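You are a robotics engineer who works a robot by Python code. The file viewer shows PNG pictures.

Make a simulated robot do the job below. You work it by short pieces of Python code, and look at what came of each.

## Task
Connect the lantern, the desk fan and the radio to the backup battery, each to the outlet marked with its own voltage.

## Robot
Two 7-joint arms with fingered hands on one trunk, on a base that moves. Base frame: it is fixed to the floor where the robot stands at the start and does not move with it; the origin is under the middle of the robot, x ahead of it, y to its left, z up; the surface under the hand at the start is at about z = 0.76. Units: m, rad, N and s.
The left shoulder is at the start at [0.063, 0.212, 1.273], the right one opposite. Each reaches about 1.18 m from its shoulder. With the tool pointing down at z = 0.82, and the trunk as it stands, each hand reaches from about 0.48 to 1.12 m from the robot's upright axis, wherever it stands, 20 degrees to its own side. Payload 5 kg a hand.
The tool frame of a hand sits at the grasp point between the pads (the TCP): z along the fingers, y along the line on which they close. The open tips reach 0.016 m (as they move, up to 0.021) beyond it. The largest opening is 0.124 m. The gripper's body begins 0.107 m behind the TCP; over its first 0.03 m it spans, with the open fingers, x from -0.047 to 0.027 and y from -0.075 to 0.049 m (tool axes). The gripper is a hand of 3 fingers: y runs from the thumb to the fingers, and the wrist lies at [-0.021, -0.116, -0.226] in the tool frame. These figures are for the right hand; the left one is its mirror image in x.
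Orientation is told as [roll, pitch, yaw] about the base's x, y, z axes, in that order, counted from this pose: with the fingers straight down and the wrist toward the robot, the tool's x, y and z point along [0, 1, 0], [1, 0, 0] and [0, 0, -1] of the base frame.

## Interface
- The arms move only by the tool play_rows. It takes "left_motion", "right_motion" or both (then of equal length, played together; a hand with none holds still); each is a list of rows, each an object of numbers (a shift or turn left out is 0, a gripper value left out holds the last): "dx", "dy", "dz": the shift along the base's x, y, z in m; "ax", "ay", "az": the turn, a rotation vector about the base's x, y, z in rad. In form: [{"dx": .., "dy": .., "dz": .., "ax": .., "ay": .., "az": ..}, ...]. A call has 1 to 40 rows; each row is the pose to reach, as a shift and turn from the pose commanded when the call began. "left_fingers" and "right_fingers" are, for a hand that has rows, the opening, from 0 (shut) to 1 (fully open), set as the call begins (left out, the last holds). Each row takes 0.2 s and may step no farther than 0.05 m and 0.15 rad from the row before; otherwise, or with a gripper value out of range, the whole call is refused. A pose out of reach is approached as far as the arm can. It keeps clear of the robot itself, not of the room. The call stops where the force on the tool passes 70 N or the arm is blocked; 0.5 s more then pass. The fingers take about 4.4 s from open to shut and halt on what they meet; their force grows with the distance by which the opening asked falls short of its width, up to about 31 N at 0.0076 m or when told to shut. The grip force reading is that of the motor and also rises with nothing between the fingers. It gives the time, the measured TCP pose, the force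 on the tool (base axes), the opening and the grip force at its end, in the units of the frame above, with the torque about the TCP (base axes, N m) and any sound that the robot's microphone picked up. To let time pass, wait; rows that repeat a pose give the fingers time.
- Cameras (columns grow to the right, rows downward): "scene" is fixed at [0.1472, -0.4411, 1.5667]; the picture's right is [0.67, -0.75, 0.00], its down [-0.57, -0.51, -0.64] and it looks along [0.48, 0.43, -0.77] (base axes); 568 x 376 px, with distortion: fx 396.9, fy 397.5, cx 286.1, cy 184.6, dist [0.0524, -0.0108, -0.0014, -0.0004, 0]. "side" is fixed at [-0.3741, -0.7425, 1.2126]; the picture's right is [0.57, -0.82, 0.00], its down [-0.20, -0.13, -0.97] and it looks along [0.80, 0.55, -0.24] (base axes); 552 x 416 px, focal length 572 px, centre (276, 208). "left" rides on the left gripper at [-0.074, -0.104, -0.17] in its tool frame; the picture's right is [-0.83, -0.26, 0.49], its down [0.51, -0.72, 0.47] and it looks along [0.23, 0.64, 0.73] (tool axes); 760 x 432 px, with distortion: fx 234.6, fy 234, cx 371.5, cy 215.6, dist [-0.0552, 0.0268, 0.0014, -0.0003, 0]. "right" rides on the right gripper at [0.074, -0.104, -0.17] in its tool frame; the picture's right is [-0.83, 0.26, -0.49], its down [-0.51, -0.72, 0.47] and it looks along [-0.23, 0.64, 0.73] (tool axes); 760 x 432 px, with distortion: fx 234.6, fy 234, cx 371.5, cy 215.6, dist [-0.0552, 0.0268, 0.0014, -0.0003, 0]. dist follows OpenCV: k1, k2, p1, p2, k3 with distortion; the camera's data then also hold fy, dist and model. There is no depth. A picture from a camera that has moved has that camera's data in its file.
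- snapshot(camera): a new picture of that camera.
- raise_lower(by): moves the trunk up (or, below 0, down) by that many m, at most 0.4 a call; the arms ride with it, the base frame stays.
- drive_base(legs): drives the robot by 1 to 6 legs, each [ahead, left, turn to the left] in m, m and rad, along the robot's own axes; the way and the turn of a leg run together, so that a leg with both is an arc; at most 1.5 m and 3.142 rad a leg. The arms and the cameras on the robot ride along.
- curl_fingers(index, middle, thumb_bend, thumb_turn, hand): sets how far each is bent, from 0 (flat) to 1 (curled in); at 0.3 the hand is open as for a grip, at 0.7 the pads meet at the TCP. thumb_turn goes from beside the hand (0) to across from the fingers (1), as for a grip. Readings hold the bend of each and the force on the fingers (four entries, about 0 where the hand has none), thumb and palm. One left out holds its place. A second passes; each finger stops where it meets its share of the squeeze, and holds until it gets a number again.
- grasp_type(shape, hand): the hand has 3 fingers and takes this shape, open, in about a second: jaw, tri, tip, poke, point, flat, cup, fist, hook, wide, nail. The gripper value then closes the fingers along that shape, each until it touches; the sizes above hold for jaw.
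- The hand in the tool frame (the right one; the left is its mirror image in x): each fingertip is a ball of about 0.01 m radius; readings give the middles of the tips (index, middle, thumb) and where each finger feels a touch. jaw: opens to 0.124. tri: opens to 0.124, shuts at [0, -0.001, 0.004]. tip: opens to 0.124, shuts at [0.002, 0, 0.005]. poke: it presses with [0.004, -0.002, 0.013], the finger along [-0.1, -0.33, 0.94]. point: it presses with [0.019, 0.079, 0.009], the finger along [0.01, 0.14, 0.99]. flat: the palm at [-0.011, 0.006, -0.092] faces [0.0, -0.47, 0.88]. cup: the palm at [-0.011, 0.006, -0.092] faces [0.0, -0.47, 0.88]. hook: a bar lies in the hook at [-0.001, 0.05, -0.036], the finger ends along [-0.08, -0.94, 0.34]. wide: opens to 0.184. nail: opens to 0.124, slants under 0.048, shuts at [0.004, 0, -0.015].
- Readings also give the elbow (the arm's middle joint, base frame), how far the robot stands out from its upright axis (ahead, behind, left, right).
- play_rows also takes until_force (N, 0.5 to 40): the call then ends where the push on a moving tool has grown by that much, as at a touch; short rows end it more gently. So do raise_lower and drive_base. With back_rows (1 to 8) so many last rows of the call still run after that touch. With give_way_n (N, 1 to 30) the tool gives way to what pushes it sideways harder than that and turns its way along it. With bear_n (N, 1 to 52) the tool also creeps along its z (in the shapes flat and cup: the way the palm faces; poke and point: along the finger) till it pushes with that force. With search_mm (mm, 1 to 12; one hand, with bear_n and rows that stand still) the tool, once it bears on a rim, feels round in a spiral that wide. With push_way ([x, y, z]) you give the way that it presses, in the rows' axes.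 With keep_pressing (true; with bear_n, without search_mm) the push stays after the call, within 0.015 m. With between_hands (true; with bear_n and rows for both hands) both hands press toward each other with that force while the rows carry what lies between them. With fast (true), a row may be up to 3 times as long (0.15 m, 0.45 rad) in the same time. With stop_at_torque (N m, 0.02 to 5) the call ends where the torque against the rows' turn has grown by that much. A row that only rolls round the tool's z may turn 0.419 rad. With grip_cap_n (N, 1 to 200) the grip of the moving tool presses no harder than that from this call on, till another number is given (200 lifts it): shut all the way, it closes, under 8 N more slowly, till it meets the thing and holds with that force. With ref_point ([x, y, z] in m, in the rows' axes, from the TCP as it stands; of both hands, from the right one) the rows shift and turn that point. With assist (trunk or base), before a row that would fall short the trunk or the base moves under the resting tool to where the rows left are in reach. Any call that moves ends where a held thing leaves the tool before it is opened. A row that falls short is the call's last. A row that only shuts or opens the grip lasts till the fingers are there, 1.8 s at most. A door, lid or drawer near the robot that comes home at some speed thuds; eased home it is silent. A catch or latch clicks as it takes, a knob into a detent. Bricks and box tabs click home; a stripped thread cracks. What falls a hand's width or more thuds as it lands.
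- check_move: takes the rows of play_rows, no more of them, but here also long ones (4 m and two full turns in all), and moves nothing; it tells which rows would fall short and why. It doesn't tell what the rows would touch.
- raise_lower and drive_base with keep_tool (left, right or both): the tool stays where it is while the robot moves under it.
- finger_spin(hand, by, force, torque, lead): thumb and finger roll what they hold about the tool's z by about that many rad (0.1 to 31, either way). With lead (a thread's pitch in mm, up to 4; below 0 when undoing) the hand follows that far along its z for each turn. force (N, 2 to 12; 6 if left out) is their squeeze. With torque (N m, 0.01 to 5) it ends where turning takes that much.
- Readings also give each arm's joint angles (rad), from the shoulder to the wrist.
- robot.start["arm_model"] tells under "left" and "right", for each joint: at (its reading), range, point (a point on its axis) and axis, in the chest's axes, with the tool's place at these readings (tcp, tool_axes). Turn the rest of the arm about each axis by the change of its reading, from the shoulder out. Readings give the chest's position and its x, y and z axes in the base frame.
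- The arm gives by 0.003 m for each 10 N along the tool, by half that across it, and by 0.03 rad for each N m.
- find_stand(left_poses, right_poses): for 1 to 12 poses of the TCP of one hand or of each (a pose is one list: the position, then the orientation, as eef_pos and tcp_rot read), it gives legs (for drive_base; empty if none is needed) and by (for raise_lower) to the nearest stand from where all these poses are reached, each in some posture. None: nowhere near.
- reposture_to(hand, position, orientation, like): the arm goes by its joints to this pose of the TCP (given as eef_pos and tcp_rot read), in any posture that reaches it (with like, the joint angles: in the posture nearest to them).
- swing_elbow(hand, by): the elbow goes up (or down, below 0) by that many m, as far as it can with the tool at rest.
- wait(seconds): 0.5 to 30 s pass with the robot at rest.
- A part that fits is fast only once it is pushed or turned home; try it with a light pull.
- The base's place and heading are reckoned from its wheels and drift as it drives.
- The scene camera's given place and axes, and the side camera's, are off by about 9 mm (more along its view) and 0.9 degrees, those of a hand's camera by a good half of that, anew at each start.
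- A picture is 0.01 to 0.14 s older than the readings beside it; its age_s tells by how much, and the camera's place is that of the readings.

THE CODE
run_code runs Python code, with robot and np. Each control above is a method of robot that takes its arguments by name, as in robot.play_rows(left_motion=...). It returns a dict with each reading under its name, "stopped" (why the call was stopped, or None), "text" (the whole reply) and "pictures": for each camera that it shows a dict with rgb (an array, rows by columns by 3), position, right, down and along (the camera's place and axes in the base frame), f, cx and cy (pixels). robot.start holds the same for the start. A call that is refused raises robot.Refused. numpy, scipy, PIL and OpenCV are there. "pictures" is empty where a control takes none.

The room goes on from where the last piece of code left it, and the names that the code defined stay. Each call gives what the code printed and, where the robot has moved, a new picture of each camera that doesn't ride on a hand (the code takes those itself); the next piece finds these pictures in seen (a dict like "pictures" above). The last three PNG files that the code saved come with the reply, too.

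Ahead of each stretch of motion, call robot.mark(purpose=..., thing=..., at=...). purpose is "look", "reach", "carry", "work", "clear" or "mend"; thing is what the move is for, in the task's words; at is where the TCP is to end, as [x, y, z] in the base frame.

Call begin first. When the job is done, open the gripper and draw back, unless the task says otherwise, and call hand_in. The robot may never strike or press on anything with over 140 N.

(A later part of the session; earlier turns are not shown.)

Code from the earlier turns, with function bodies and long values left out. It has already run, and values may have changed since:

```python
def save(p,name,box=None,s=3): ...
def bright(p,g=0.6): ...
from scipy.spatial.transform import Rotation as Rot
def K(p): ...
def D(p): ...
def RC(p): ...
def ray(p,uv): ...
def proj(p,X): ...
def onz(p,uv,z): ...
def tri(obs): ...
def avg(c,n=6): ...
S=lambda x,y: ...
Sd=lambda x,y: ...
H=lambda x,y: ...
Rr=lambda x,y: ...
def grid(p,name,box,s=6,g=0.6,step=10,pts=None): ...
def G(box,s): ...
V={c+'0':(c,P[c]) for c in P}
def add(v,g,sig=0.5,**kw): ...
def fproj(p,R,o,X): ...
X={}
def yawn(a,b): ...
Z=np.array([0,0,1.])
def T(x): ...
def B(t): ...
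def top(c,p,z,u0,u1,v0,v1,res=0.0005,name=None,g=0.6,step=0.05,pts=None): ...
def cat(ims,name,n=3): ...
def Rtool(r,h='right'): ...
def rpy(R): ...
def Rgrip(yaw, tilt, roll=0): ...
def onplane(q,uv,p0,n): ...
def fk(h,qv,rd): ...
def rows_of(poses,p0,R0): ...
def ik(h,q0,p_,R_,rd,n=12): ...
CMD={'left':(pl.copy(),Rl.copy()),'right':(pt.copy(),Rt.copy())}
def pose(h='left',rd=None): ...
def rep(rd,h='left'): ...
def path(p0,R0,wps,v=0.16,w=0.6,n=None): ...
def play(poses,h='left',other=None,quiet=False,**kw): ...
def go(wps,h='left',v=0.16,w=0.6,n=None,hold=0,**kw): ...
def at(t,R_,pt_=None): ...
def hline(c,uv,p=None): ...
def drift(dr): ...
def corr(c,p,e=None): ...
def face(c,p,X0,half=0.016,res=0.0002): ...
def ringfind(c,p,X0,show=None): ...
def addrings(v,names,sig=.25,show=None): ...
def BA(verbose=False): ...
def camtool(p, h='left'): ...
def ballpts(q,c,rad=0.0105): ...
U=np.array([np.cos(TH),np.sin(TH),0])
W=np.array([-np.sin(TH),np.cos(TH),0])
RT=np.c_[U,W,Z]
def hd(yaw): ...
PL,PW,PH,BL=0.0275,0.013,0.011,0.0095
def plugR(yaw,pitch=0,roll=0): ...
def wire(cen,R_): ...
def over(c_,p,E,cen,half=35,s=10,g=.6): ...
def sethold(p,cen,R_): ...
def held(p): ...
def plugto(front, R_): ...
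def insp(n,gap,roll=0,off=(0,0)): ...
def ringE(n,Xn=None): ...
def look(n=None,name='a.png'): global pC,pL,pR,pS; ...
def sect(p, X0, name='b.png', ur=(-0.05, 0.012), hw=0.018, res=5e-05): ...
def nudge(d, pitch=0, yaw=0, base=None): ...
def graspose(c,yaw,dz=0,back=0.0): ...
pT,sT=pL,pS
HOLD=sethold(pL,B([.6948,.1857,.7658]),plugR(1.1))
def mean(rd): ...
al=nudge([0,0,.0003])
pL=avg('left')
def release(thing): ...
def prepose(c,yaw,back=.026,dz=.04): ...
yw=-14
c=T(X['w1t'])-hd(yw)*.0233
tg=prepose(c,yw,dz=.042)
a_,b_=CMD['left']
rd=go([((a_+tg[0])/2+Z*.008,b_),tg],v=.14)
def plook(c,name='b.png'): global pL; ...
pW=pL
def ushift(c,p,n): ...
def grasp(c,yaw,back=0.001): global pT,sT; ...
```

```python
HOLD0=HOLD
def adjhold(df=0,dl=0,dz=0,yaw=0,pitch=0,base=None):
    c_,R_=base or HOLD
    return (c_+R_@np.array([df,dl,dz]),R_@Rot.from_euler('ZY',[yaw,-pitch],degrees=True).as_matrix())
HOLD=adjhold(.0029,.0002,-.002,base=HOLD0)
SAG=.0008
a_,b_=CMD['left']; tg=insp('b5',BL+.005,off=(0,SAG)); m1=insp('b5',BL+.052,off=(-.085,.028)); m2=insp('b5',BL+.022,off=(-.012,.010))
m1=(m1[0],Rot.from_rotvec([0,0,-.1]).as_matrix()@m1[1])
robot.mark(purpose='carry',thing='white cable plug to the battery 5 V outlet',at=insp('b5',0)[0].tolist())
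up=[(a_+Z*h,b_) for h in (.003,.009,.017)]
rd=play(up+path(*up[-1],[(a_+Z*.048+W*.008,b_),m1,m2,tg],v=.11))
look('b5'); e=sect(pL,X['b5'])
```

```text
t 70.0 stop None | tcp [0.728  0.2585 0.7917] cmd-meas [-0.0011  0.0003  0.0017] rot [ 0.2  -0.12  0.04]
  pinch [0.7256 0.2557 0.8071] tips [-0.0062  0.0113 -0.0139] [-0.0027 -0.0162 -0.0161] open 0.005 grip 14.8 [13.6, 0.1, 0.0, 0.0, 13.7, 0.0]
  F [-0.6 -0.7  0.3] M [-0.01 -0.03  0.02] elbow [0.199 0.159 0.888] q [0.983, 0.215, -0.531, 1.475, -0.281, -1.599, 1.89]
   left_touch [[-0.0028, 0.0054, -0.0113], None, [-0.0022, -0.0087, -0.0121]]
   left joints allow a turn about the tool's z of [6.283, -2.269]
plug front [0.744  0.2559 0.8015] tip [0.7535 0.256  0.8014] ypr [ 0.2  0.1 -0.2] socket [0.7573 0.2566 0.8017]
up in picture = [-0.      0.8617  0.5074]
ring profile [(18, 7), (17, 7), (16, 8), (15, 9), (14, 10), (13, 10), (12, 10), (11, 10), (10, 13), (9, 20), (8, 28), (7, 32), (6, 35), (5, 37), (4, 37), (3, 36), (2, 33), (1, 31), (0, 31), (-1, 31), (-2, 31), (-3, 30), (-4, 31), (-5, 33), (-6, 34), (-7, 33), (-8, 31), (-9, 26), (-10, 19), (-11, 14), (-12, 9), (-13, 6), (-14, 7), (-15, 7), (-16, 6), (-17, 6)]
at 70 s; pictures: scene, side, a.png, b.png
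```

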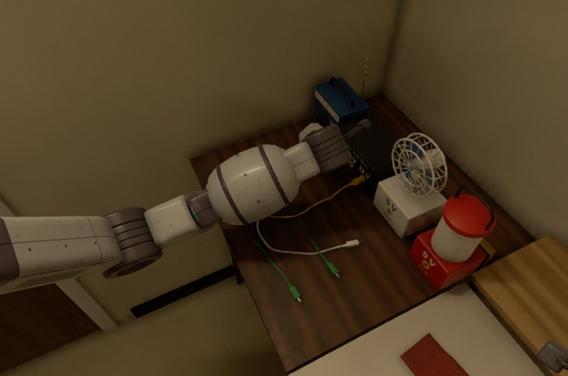

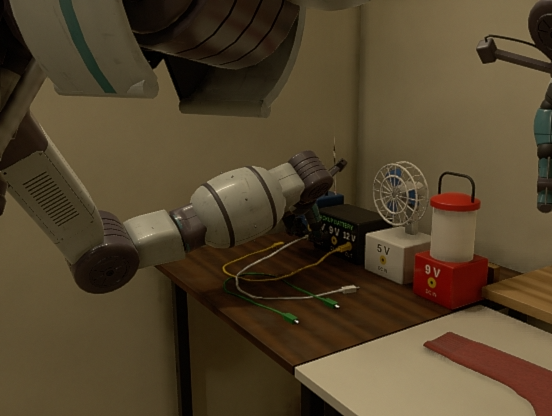

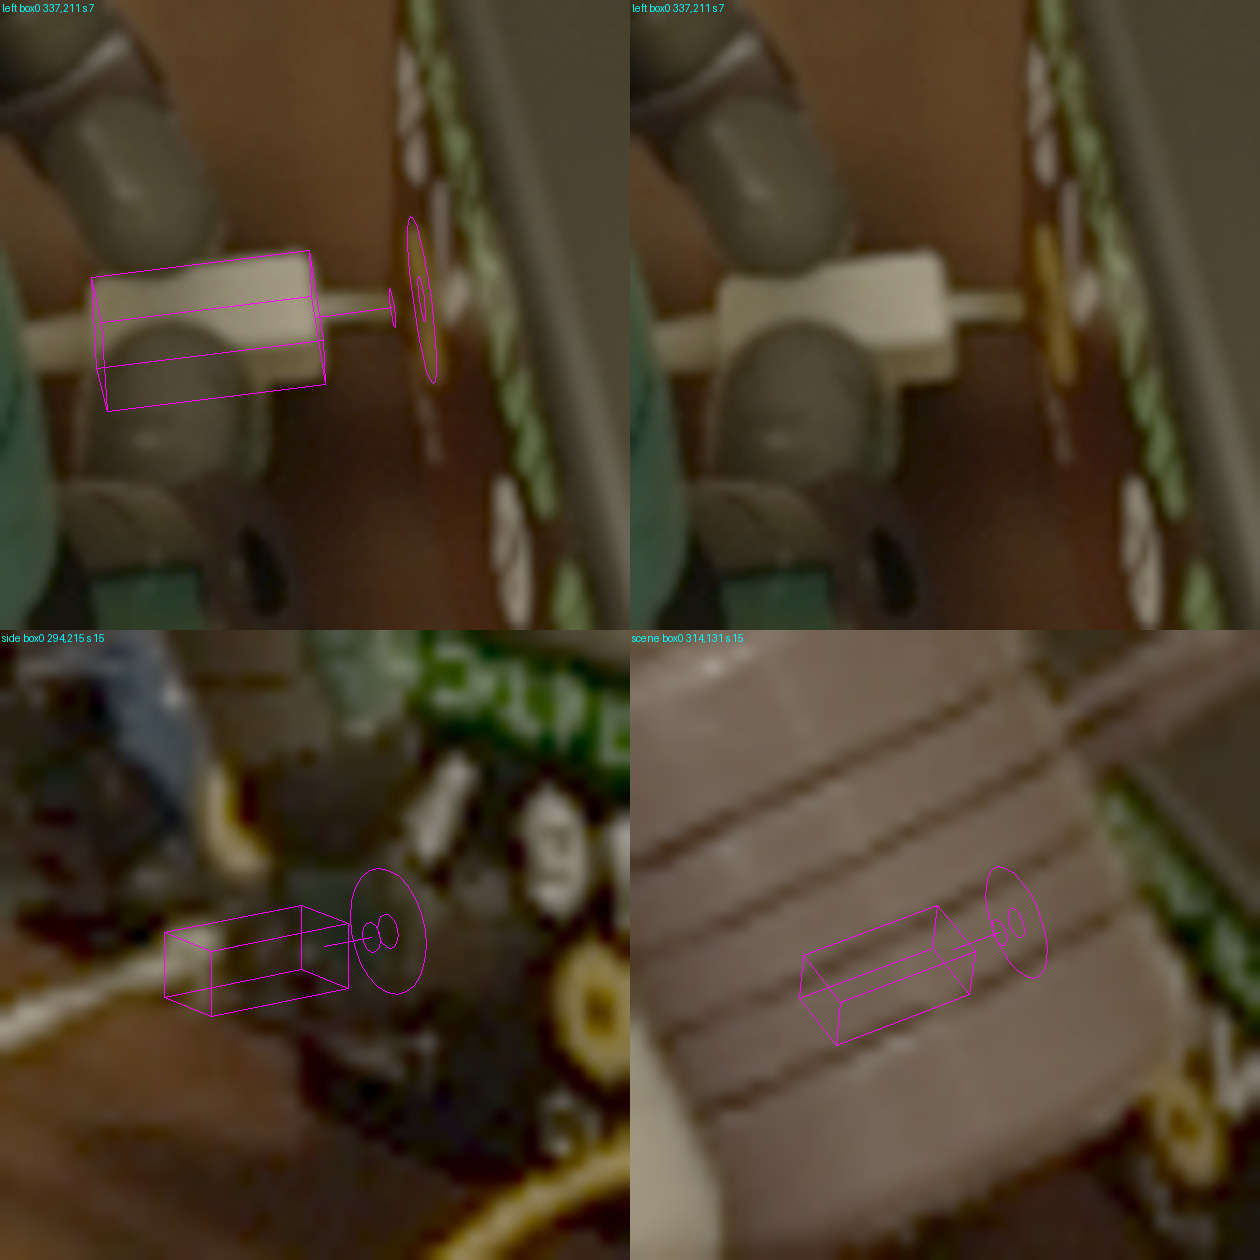

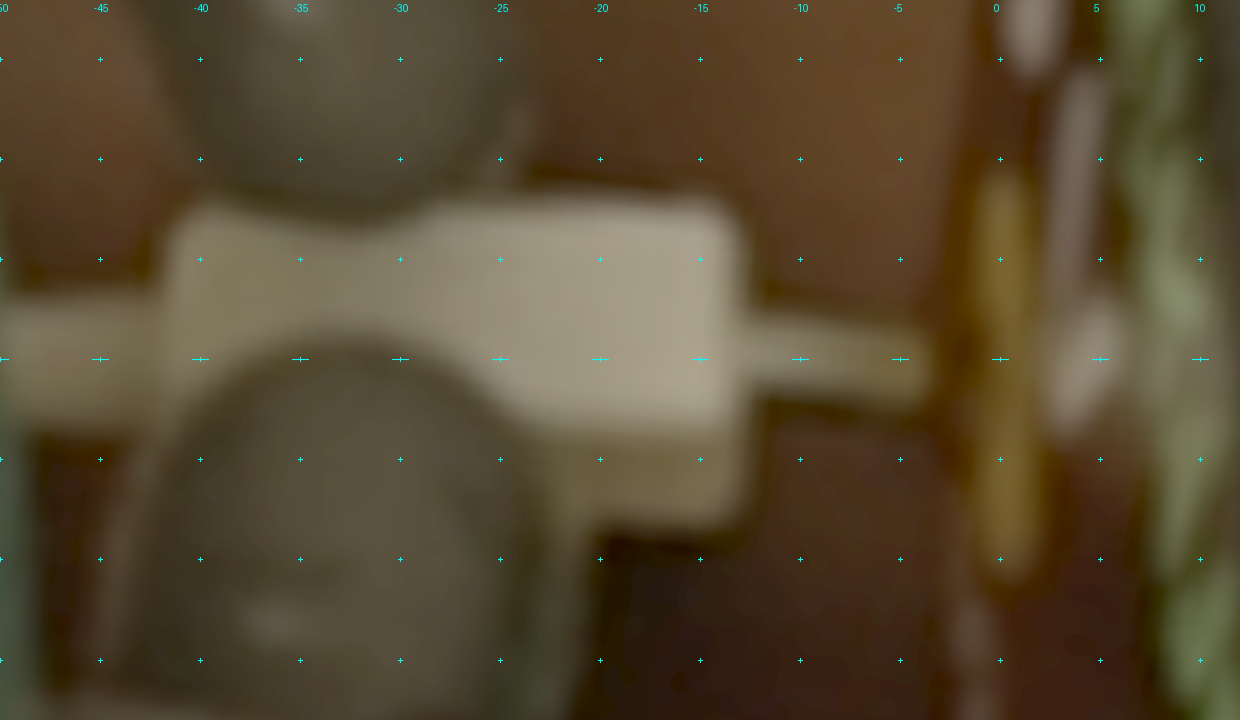

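```python
def feed(n,gap,dv,dz,thing,pitch=0,yaw=0,depth=.0036):
    robot.mark(purpose='work',thing=thing,at=insp(n,0)[0].tolist())
    al=nudge([0,dv,dz],pitch=pitch,yaw=yaw); L=gap+depth; k=int(np.ceil(L/.0015))
    rd=play([(al[0]+U*s,al[1]) for s in list(np.linspace(0,L,k+1)[1:])+[L,L]],until_force=4.5)
    print('mean',mean(rd)); look(n); sect(pL,X[n]); return rd
rd=feed('b5',.0036,-.0006,.0005,'white plug into the battery 5 V outlet')
```

```text
t 71.5 stop None | tcp [0.7338 0.2561 0.7921] cmd-meas [0.0003 0.0021 0.0018] rot [ 0.31 -0.1   0.04]
  pinch [0.7311 0.2535 0.8075] tips [-0.0062  0.0113 -0.0139] [-0.0023 -0.0158 -0.0163] open 0.005 grip 14.8 [13.6, 0.0, 0.1, 0.1, 14.1, 0.1]
  F [-2.2 -0.2 -0.2] M [-0.01 -0.04 -0.05] elbow [0.202 0.157 0.892] q [0.991, 0.206, -0.532, 1.454, -0.284, -1.592, 1.892]
   left_mean force [-3.2, 0.68, 0.13]
   left_touch [[-0.0025, 0.005, -0.0091], None, [-0.0026, -0.0084, -0.0119]]
   right_mean force [0.07, 0.09, -0.19]
   left joints allow a turn about the tool's z of [6.283, -2.094]
mean [-3.2161 -0.5992  0.13  ]
plug front [0.7492 0.2545 0.8015] tip [0.7587 0.2546 0.8015] ypr [ 0.2 -0.1 -0.2] socket [0.7573 0.2566 0.8017]
up in picture = [-0.      0.8585  0.5128]
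ring profile [(18, 10), (17, 7), (16, 7), (15, 8), (14, 10), (13, 10), (12, 10), (11, 9), (10, 10), (9, 13), (8, 17), (7, 20), (6, 23), (5, 26), (4, 25), (3, 24), (2, 22), (1, 17), (0, 14), (-1, 12), (-2, 15), (-3, 21), (-4, 26), (-5, 27), (-6, 27), (-7, 25), (-8, 22), (-9, 19), (-10, 14), (-11, 9), (-12, 6), (-13, 5), (-14, 5), (-15, 4), (-16, 5), (-17, 5)]
at 72 s; pictures: scene, side, a.png, b.png
```

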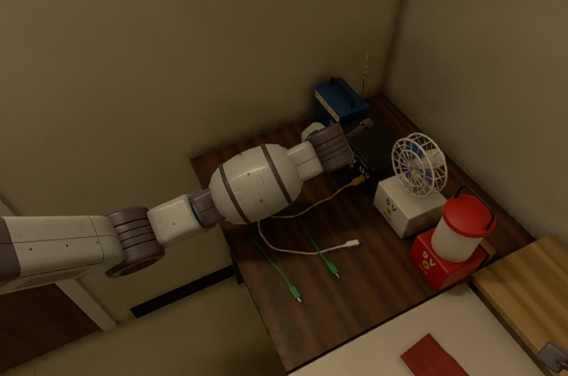

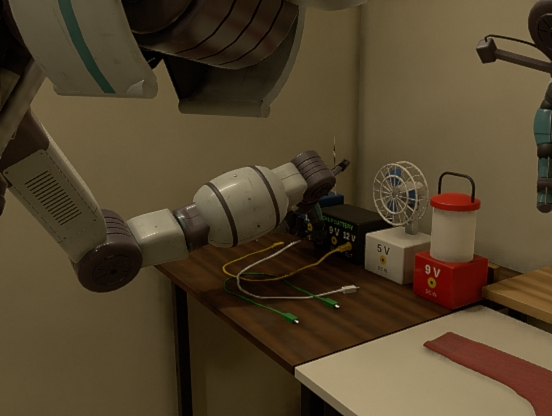

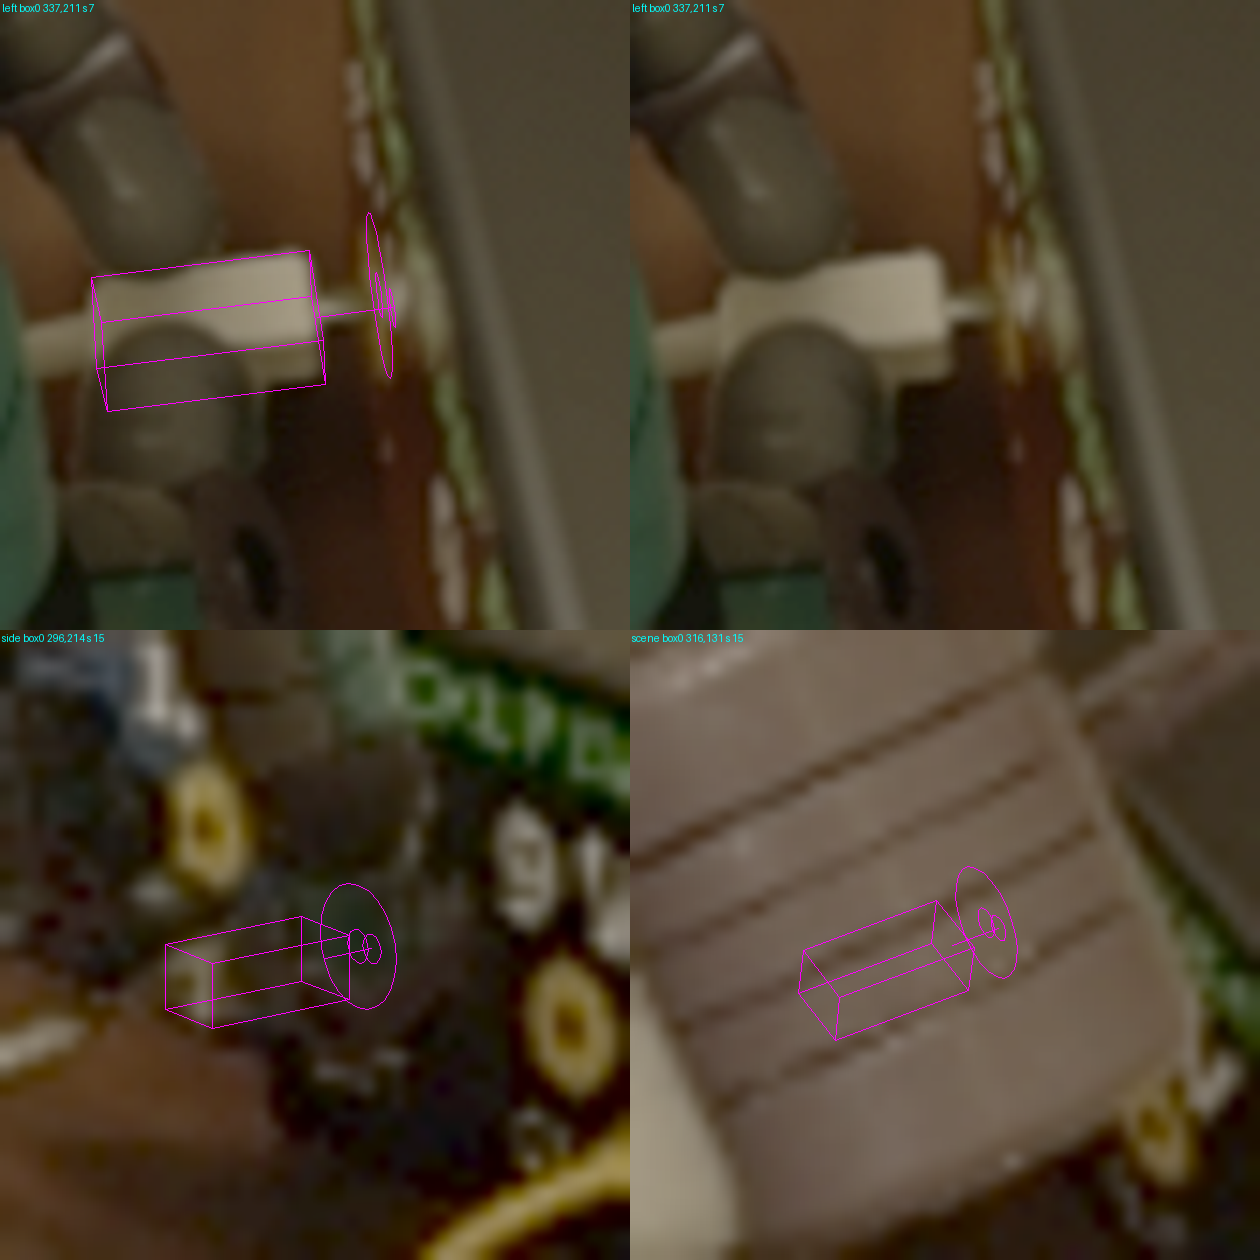

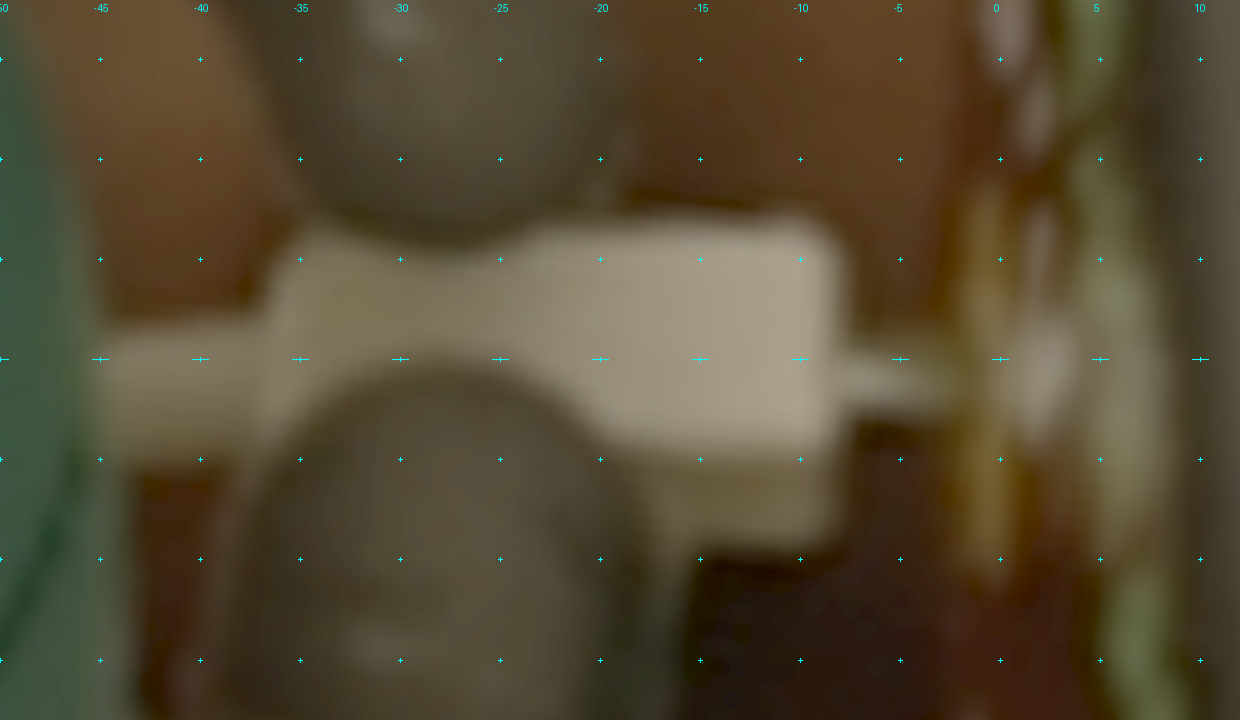

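```python
def home(n,dv=0,dz=.0006,L=.0125,cap=22):
    al=nudge([0,dv,dz])
    rd=play([(al[0]+U*s*L,al[1]) for s in (.12,.26,.42,.58,.74,.88,1,1)],grip_cap_n=cap)
    p=avg('left',3); sect(p,X[n],'a.png'); return rd
def pull(n,L):
    global pL
    a_,b_=CMD['left']
    rd=play([(a_-U*s,b_) for s in (L*.45,L*.85,L,L,L)])
    print('pull',mean(rd)); pL=avg('left',3); sect(pL,X[n],'b.png'); return rd
rd=home('b5',dv=-.0003)
if 'snap' in str(rd.get('heard')):
    F=-mean(rd)[0]; rd=pull('b5',float(np.clip(F*.00054+.0019,.005,.009)))
```

```text
t 73.2 stop None | tcp [0.7439 0.2579 0.7926] cmd-meas [ 0.0028 -0.      0.0019] rot [ 0.11  0.04 -0.07]
  pinch [0.7419 0.2549 0.8087] tips [-0.0098  0.0104 -0.0142] [-0.0005 -0.0158 -0.0167] open 0.0036 grip 22.0 [20.3, 0.1, 0.1, 0.1, 20.7, 0.0]
  F [-10.2  -1.5   1.2] M [ 0.02 -0.1  -0.02] elbow [0.212 0.156 0.899] q [1.014, 0.199, -0.543, 1.419, -0.279, -1.581, 1.901]
   left_touch [[-0.0048, 0.005, -0.0071], None, [-0.002, -0.0083, -0.0078]]
   left joints allow a turn about the tool's z of [6.283, -2.094]
   heard snap
up in picture = [0.     0.8606 0.5093]
ring profile [(18, 16), (17, 16), (16, 16), (15, 16), (14, 16), (13, 14), (12, 14), (11, 15), (10, 15), (9, 16), (8, 18), (7, 17), (6, 15), (5, 12), (4, 11), (3, 11), (2, 9), (1, 8), (0, 5), (-1, 3), (-2, 6), (-3, 10), (-4, 12), (-5, 13), (-6, 15), (-7, 19), (-8, 23), (-9, 22), (-10, 18), (-11, 15), (-12, 11), (-13, 8), (-14, 7), (-15, 8), (-16, 7), (-17, 5)]
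t 74.3 stop None | tcp [0.7421 0.2568 0.7934] cmd-meas [-0.0028  0.001   0.0011] rot [ 0.2  -0.12  0.1 ]
  pinch [0.7422 0.2546 0.8095] tips [-0.0101  0.0104 -0.0124] [-0.0042 -0.0149 -0.0164] open 0.0031 grip 21.9 [20.5, 0.0, 0.1, 0.0, 18.8, 0.0]
  F [ 5.2 -0.5  1.6] M [ 0.03  0.03 -0.01] elbow [0.206 0.156 0.898] q [1.007, 0.202, -0.541, 1.433, -0.279, -1.585, 1.897]
   left_mean force [4.05, -2.18, 2.02]
   left_touch [[-0.0056, 0.005, -0.007], None, [-0.0013, -0.008, -0.0065]]
   right_mean force [0.07, 0.36, -0.28]
   left joints allow a turn about the tool's z of [6.283, -2.094]
pull [ 4.5764 -0.4602  2.02  ]
up in picture = [-0.      0.8589  0.5121]
ring profile [(18, 14), (17, 15), (16, 15), (15, 14), (14, 13), (13, 13), (12, 14), (11, 15), (10, 15), (9, 18), (8, 20), (7, 21), (6, 18), (5, 12), (4, 12), (3, 10), (2, 9), (1, 7), (0, 3), (-1, 7), (-2, 13), (-3, 18), (-4, 21), (-5, 22), (-6, 21), (-7, 20), (-8, 19), (-9, 20), (-10, 18), (-11, 13), (-12, 10), (-13, 7), (-14, 7), (-15, 5), (-16, 5), (-17, 6)]
at 74 s; pictures: scene, side, a.png, b.png
```

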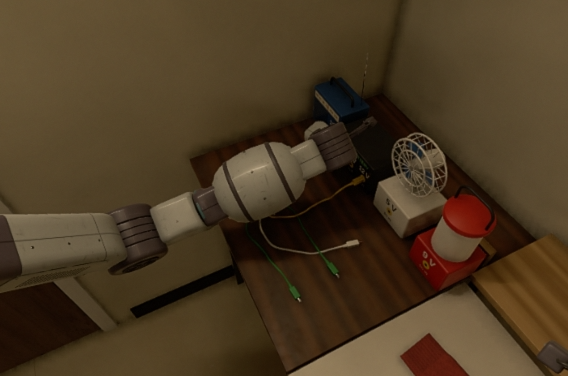

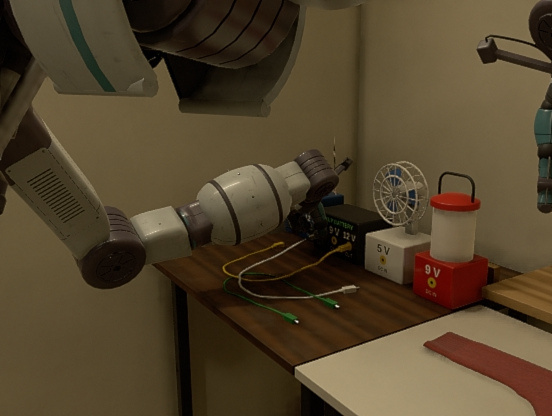

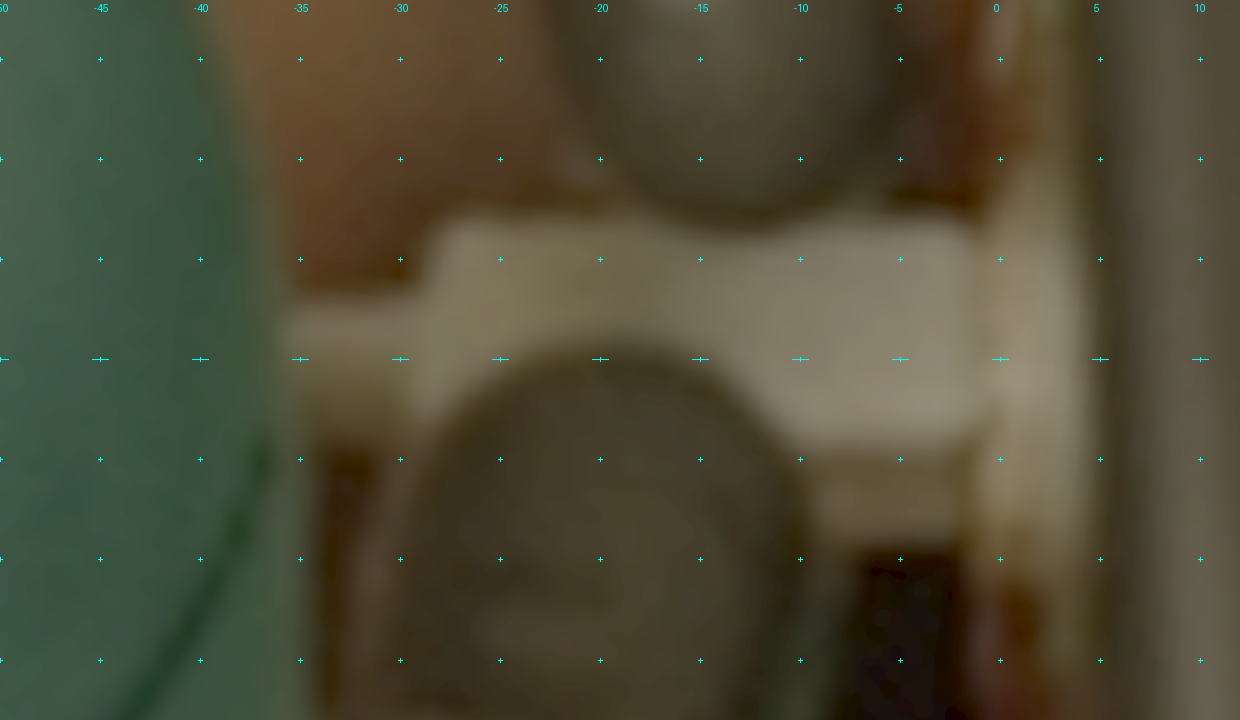

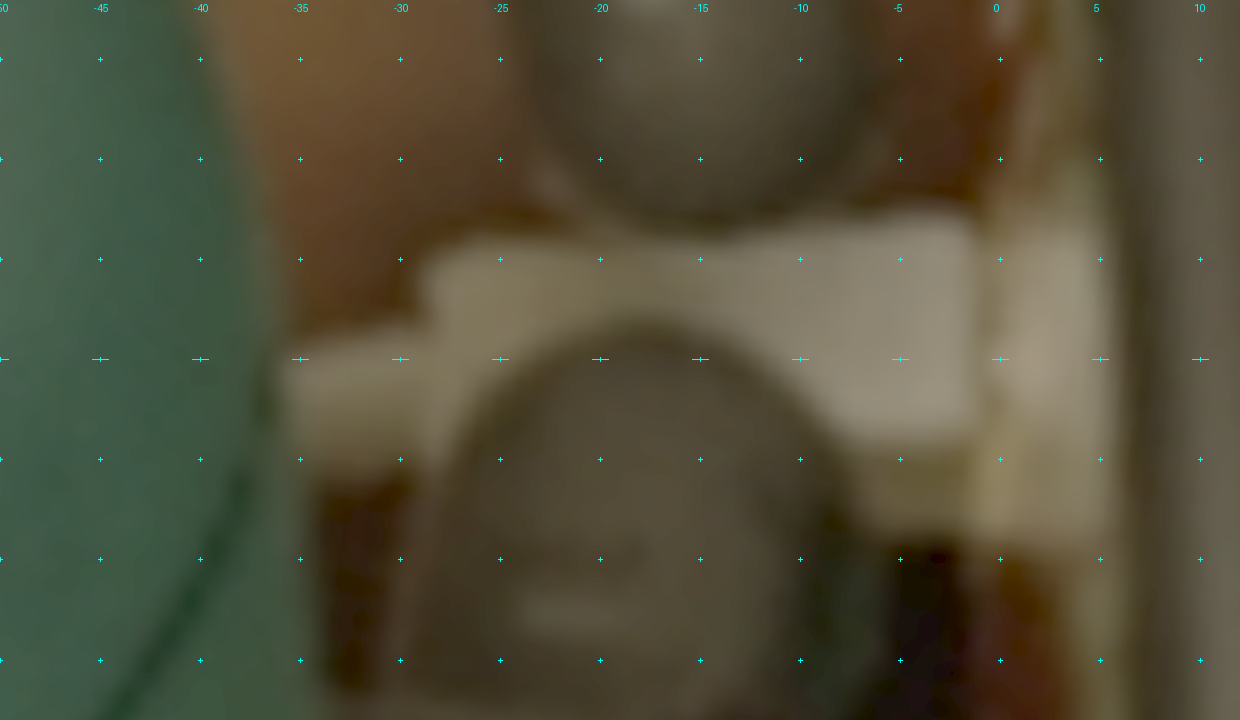

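```python
def release(thing,fw=.0015):
    a_,b_=CMD['left']; up=(a_+Z*.028-U*.014,b_)
    robot.mark(purpose='clear',thing=thing,at=up[0].tolist())
    return play([(a_+U*fw,b_),(a_+U*fw+Z*.0003,b_),(a_+U*fw*.5+Z*.002,b_),(a_+Z*.010-U*.003,b_),(a_+Z*.020-U*.008,b_),up],left_fingers=0.19)
rd=release('white cable plug',.002)
def table(name='a.png'):
    ims=[top(c,avg(c,3),0.767,0.37,0.8,-0.18,0.46,res=.0006) for c in('scene','side')]; cat(ims,name,1)
table()
```

```text
t 76.0 stop None | tcp [0.7234 0.2573 0.8204] cmd-meas [0.0018 0.0006 0.0021] rot [ 0.2  -0.12 -0.02]
  pinch [0.7201 0.2563 0.8359] tips [-0.0055  0.0217 -0.0151] [-0.0024 -0.0227 -0.0157] open 0.0246 grip 0.0 [0.1, 0.1, 0.0, 0.0, 0.0, 0.0]
  F [ 0.4 -0.3  0.2] M [ 0.02 -0.01  0.  ] elbow [0.199 0.161 0.892] q [0.993, 0.22, -0.522, 1.518, -0.274, -1.644, 1.864]
   left joints allow a turn about the tool's z of [2.269, -2.094]
at 76 s; pictures: scene, side, a.png
```

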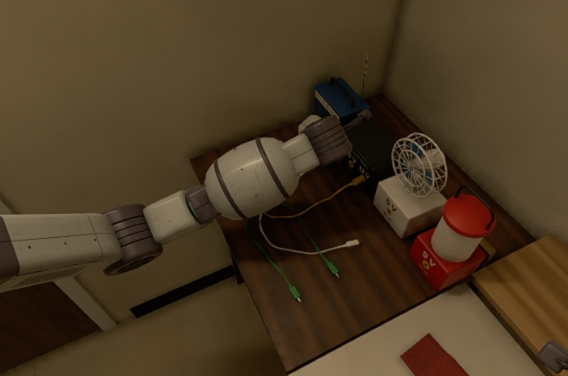

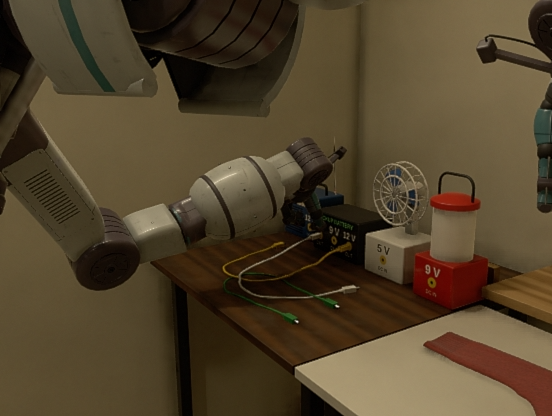

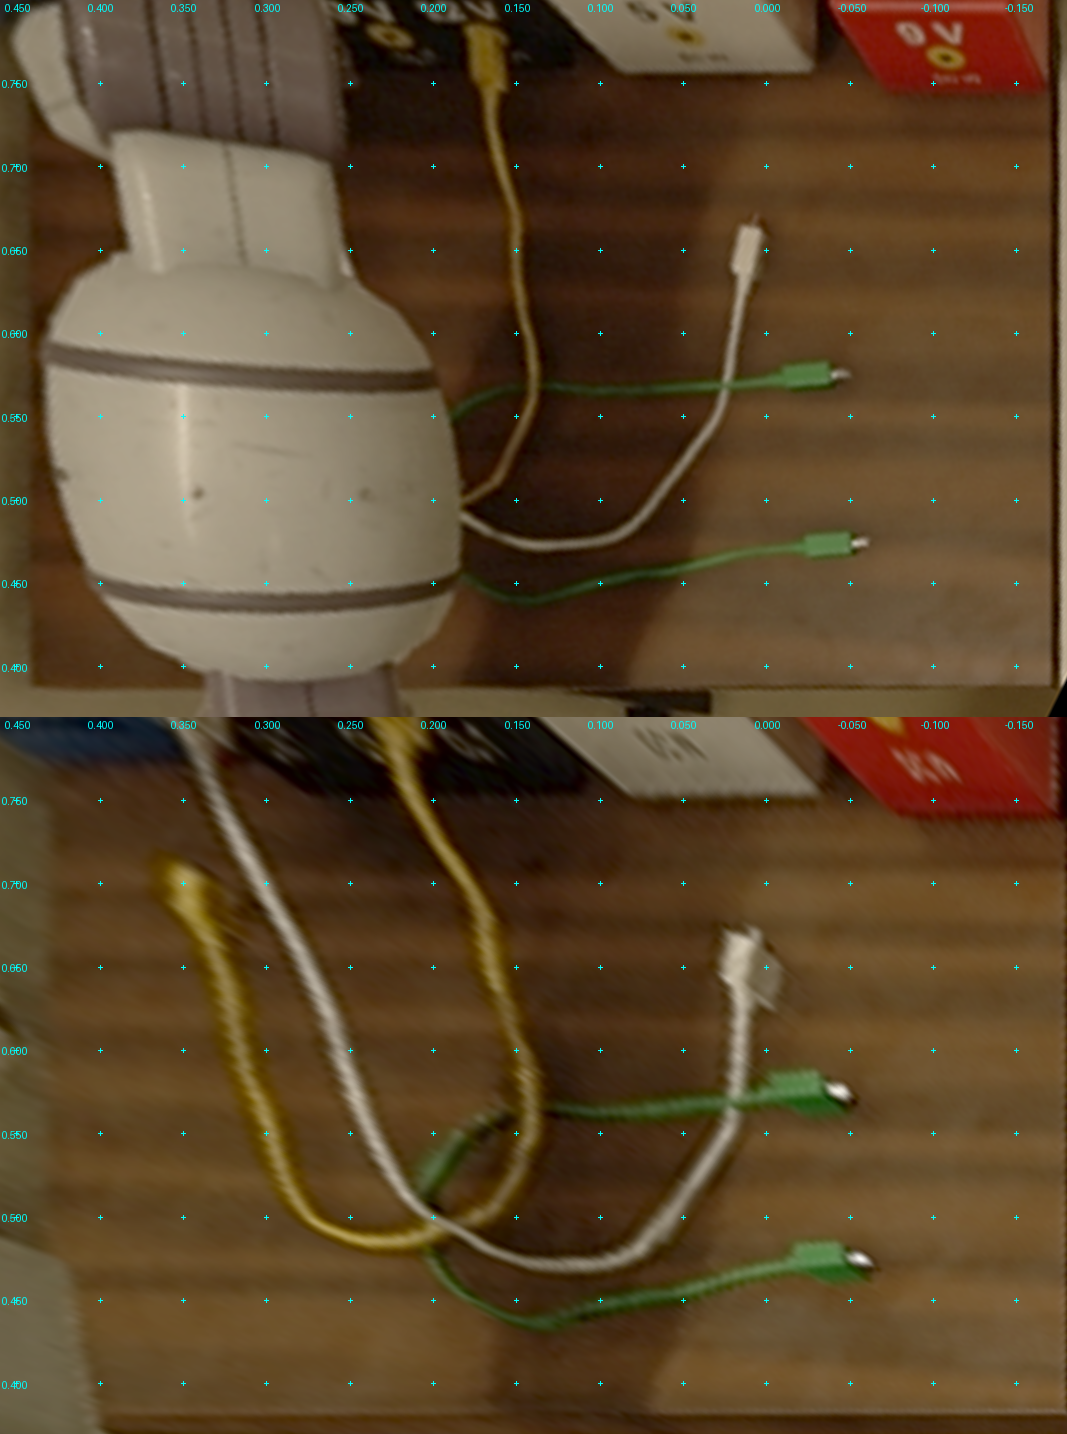

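```python
yw=-85; c=T(X['g1t'])-hd(yw)*.0233; print(c)
robot.mark(purpose='reach',thing='green cable plug',at=graspose(c,yw)[0].tolist())
tg=prepose(c,yw); a_,b_=CMD['left']
def slerp(A,B_,s): return Rot.from_rotvec(Rot.from_matrix(B_@A.T).as_rotvec()*s).as_matrix()@A
mid=((a_+tg[0])/2+Z*.02,slerp(b_,tg[1],.5))
print(robot.check_move(left_motion=rows_of([mid,tg,graspose(c,yw)],a_,b_))['text'])
rd=go([mid,tg],v=.18,w=.65)
plook(c)
```

```text
[ 0.5752 -0.024   0.7665]
every row is in reach
left fingertips at the last pose, as now bent (base frame): [[0.546, -0.245, 0.769], [0.524, -0.206, 0.799], [0.502, -0.236, 0.769]]
t 79.4 stop None | tcp [0.574  0.0019 0.794 ] cmd-meas [0.0004 0.0003 0.0015] rot [-0.22 -0.35 -0.49]
  pinch [0.5727 0.005  0.8095] tips [-0.0055  0.0217 -0.0151] [-0.0024 -0.0227 -0.0157] open 0.0247 grip 0.0 [0.1, 0.1, 0.0, 0.1, 0.0, 0.1]
  F [0.  0.2 0.5] M [-0.02  0.02  0.03] elbow [0.038 0.28  0.912] q [0.819, 0.618, -0.778, 2.014, 0.555, -1.052, 0.951]
   left joints allow a turn about the tool's z of [3.84, -1.222]
at 79 s; pictures: scene, side, a.png, b.png
```

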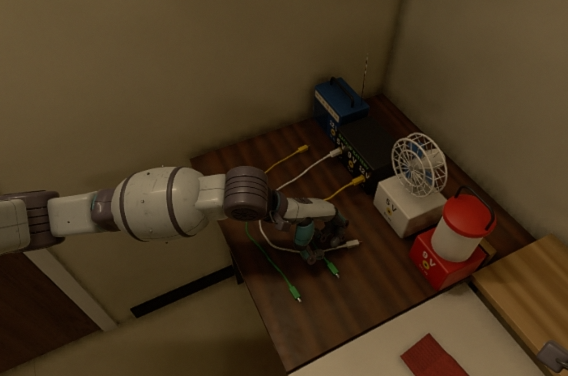

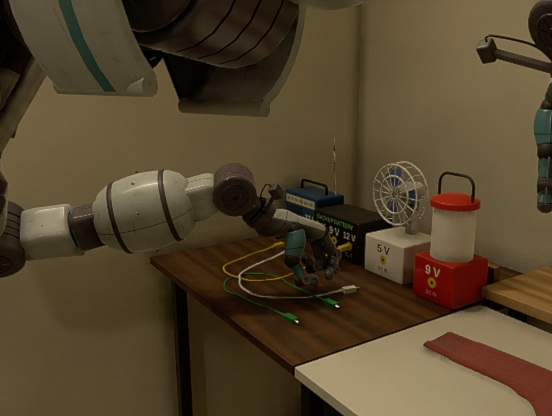

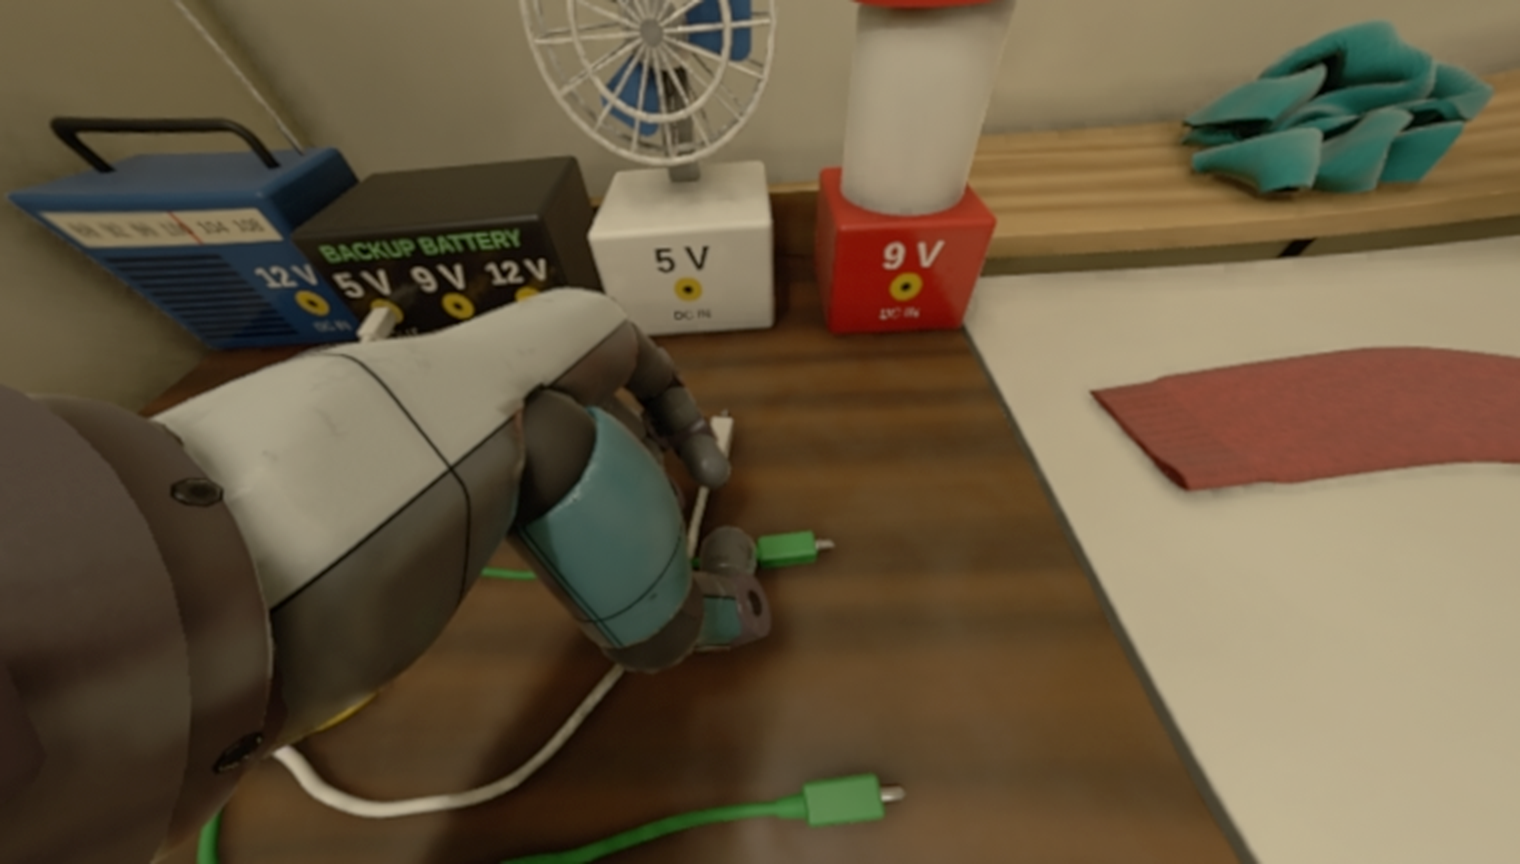

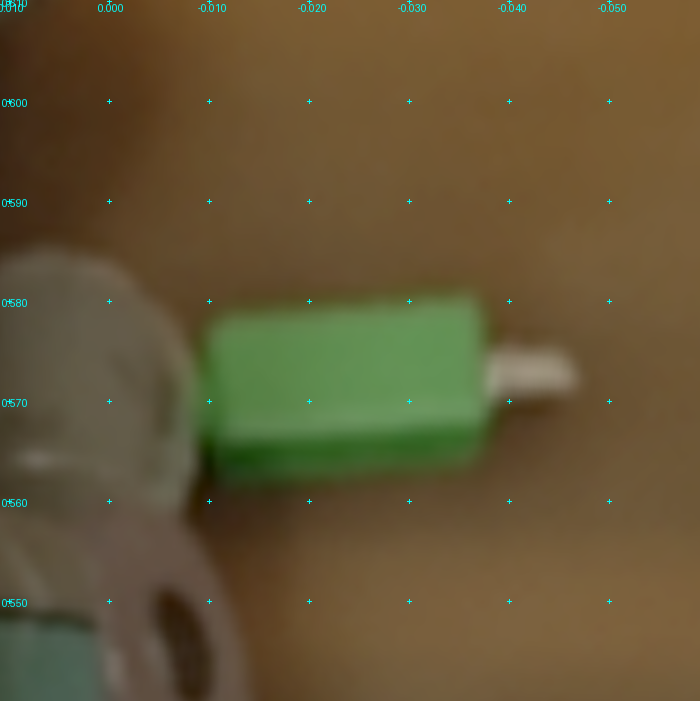

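```python
V['left7']=('left',pL); addrings('left7',['radio','b9','fan','lan'])
V['left8']=('left',pW); addrings('left8',['b5','b9','fan'])
BA()
HOLD=HOLD0
grasp([.5742,-.0238],-85.5,back=.0005)
```

```text
left7 radio [155.85 151.03] [-0.   0.7 -1.7]
left7 b9 [228.72 152.61] [ 0.   0.1 -1.8]
left7 fan [343.63 144.26] [ 0.   1.  -2.4]
left7 lan [452.43 142.88] [-0.   1.  -2.5]
left8 b5 [406.63 148.44] [ 0.   0.  -1.2]
left8 b9 [426.94 171.38] [ 0.  -0.3 -0.8]
left8 fan [535.1  298.29] [-0.  -0.2 -1.2]
scene0 rms 0.19  []
side0 rms 0.28  []
left0 rms 0.30 [ 0.0001  0.0002  0.0001 -0.0008  0.0001  0.0004] []
right0 rms 0.39 [ 0.     -0.      0.0001  0.      0.0004 -0.0001] []
side1 rms 0.13  []
left1 rms 0.20 [ 0.     -0.0001 -0.0001  0.0003  0.0002 -0.0004] []
left2 rms 0.29 [-0.      0.0003  0.0003 -0.0018 -0.0005  0.0004] []
right2 rms 0.30 [-0.      0.0001 -0.0001  0.0001 -0.0005 -0.0001] []
left2t rms 0.25 [ 0.  0.  0. -0. -0.  0.] []
left3 rms 0.26 [ 0.0001  0.0005  0.0001 -0.0005  0.0004  0.0007] []
left4 rms 0.06 [ 0.0005 -0.0002  0.      0.0005  0.0006 -0.0001] []
left5 rms 0.03 [-0.0004  0.0001  0.0002 -0.     -0.0006  0.0002] []
left6 rms 0.04 [-0.     -0.0003 -0.0001  0.0004 -0.0001 -0.0003] []
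left7 rms 0.17 [ 0.0003 -0.0003 -0.0008  0.0017  0.0007 -0.0005] []
left8 rms 0.05 [ 0.     -0.0003  0.      0.0006  0.0001 -0.0002] []
scene [ 0.0019  0.0027 -0.0088 -0.0081  0.0029  0.0174]
side [ 0.0008  0.0006  0.0024 -0.0064 -0.0058  0.0095]
left [ 0.0006  0.001  -0.0059  0.0016  0.0053  0.0051]
right [ 0.0034  0.0024  0.0045  0.0041 -0.0011 -0.0141]
drift [-0.0026 -0.001   0.0065] face yaw (np.float64(-22.323653144959906), np.float64(0.11024745750547002)) (np.float64(-22.607685082799406), np.float64(0.6193542338077328))
radio [0.7775 0.3269 0.8014]
b5 [0.7576 0.2567 0.8014]
b9 [0.7579 0.2016 0.8013]
b12 [0.7581 0.1465 0.8013]
fan [0.7582 0.0317 0.8014]
lan [ 0.7459 -0.1177  0.8013]
y2t [0.6863 0.2351 0.766 ]
tFL [0.3894 0.448  0.7603]
t 82.3 stop stopped in row 11 (left hand): the force on the tool changed by as much as was asked; the commanded pose now lies on the row's line, as far along as the tool got | tcp [ 0.5762 -0.0249  0.7552] cmd-meas [-0.0006  0.0019 -0.0027] rot [-0.08 -0.43 -0.41]
  pinch [ 0.5752 -0.0219  0.771 ] tips [-0.0055  0.0217 -0.0151] [-0.003  -0.0224 -0.0159] open 0.0247 grip 0.0 [0.0, 0.1, 0.0, 0.1, 0.9, 0.1]
  F [ 0.7 -0.   1.5] M [0.   0.02 0.01] elbow [0.039 0.255 0.891] q [0.782, 0.565, -0.808, 1.963, 0.49, -1.011, 0.944]
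   left_touch [None, None, [0.0013, -0.0149, -0.0064]]
   left joints allow a turn about the tool's z of [3.84, -2.094]
   stopped in row 11 (left hand) the force on the tool changed by as much as was asked; the commanded pose now lies on the row's line, as far along as the tool got
t 84.8 stop None | tcp [ 0.5757 -0.0234  0.7546] cmd-meas [ 0.0005 -0.0015  0.0006] rot [-0.08  0.1   0.06]
  pinch [ 0.5733 -0.0205  0.7701] tips [-0.0056  0.0118 -0.014 ] [-0.0022 -0.0151 -0.0168] open 0.0076 grip 14.9 [12.6, 0.0, 0.0, 0.0, 15.0, 0.0]
  F [0.3 0.7 2.3] M [-0.01  0.02  0.  ] elbow [0.039 0.255 0.891] q [0.78, 0.565, -0.808, 1.962, 0.489, -1.009, 0.944]
   left_mean force [-0.56, 0.82, 3.69]
   left_touch [[-0.0032, 0.0051, -0.0116], None, [-0.0028, -0.0091, -0.0121]]
   right_mean force [-0.1, -0.43, -0.07]
   left joints allow a turn about the tool's z of [3.84, -1.396]
model centre [ 0.5746 -0.0253  0.7667] ypr [-85.    0.2  -0.2]
at 85 s; pictures: scene, side, a.png
```

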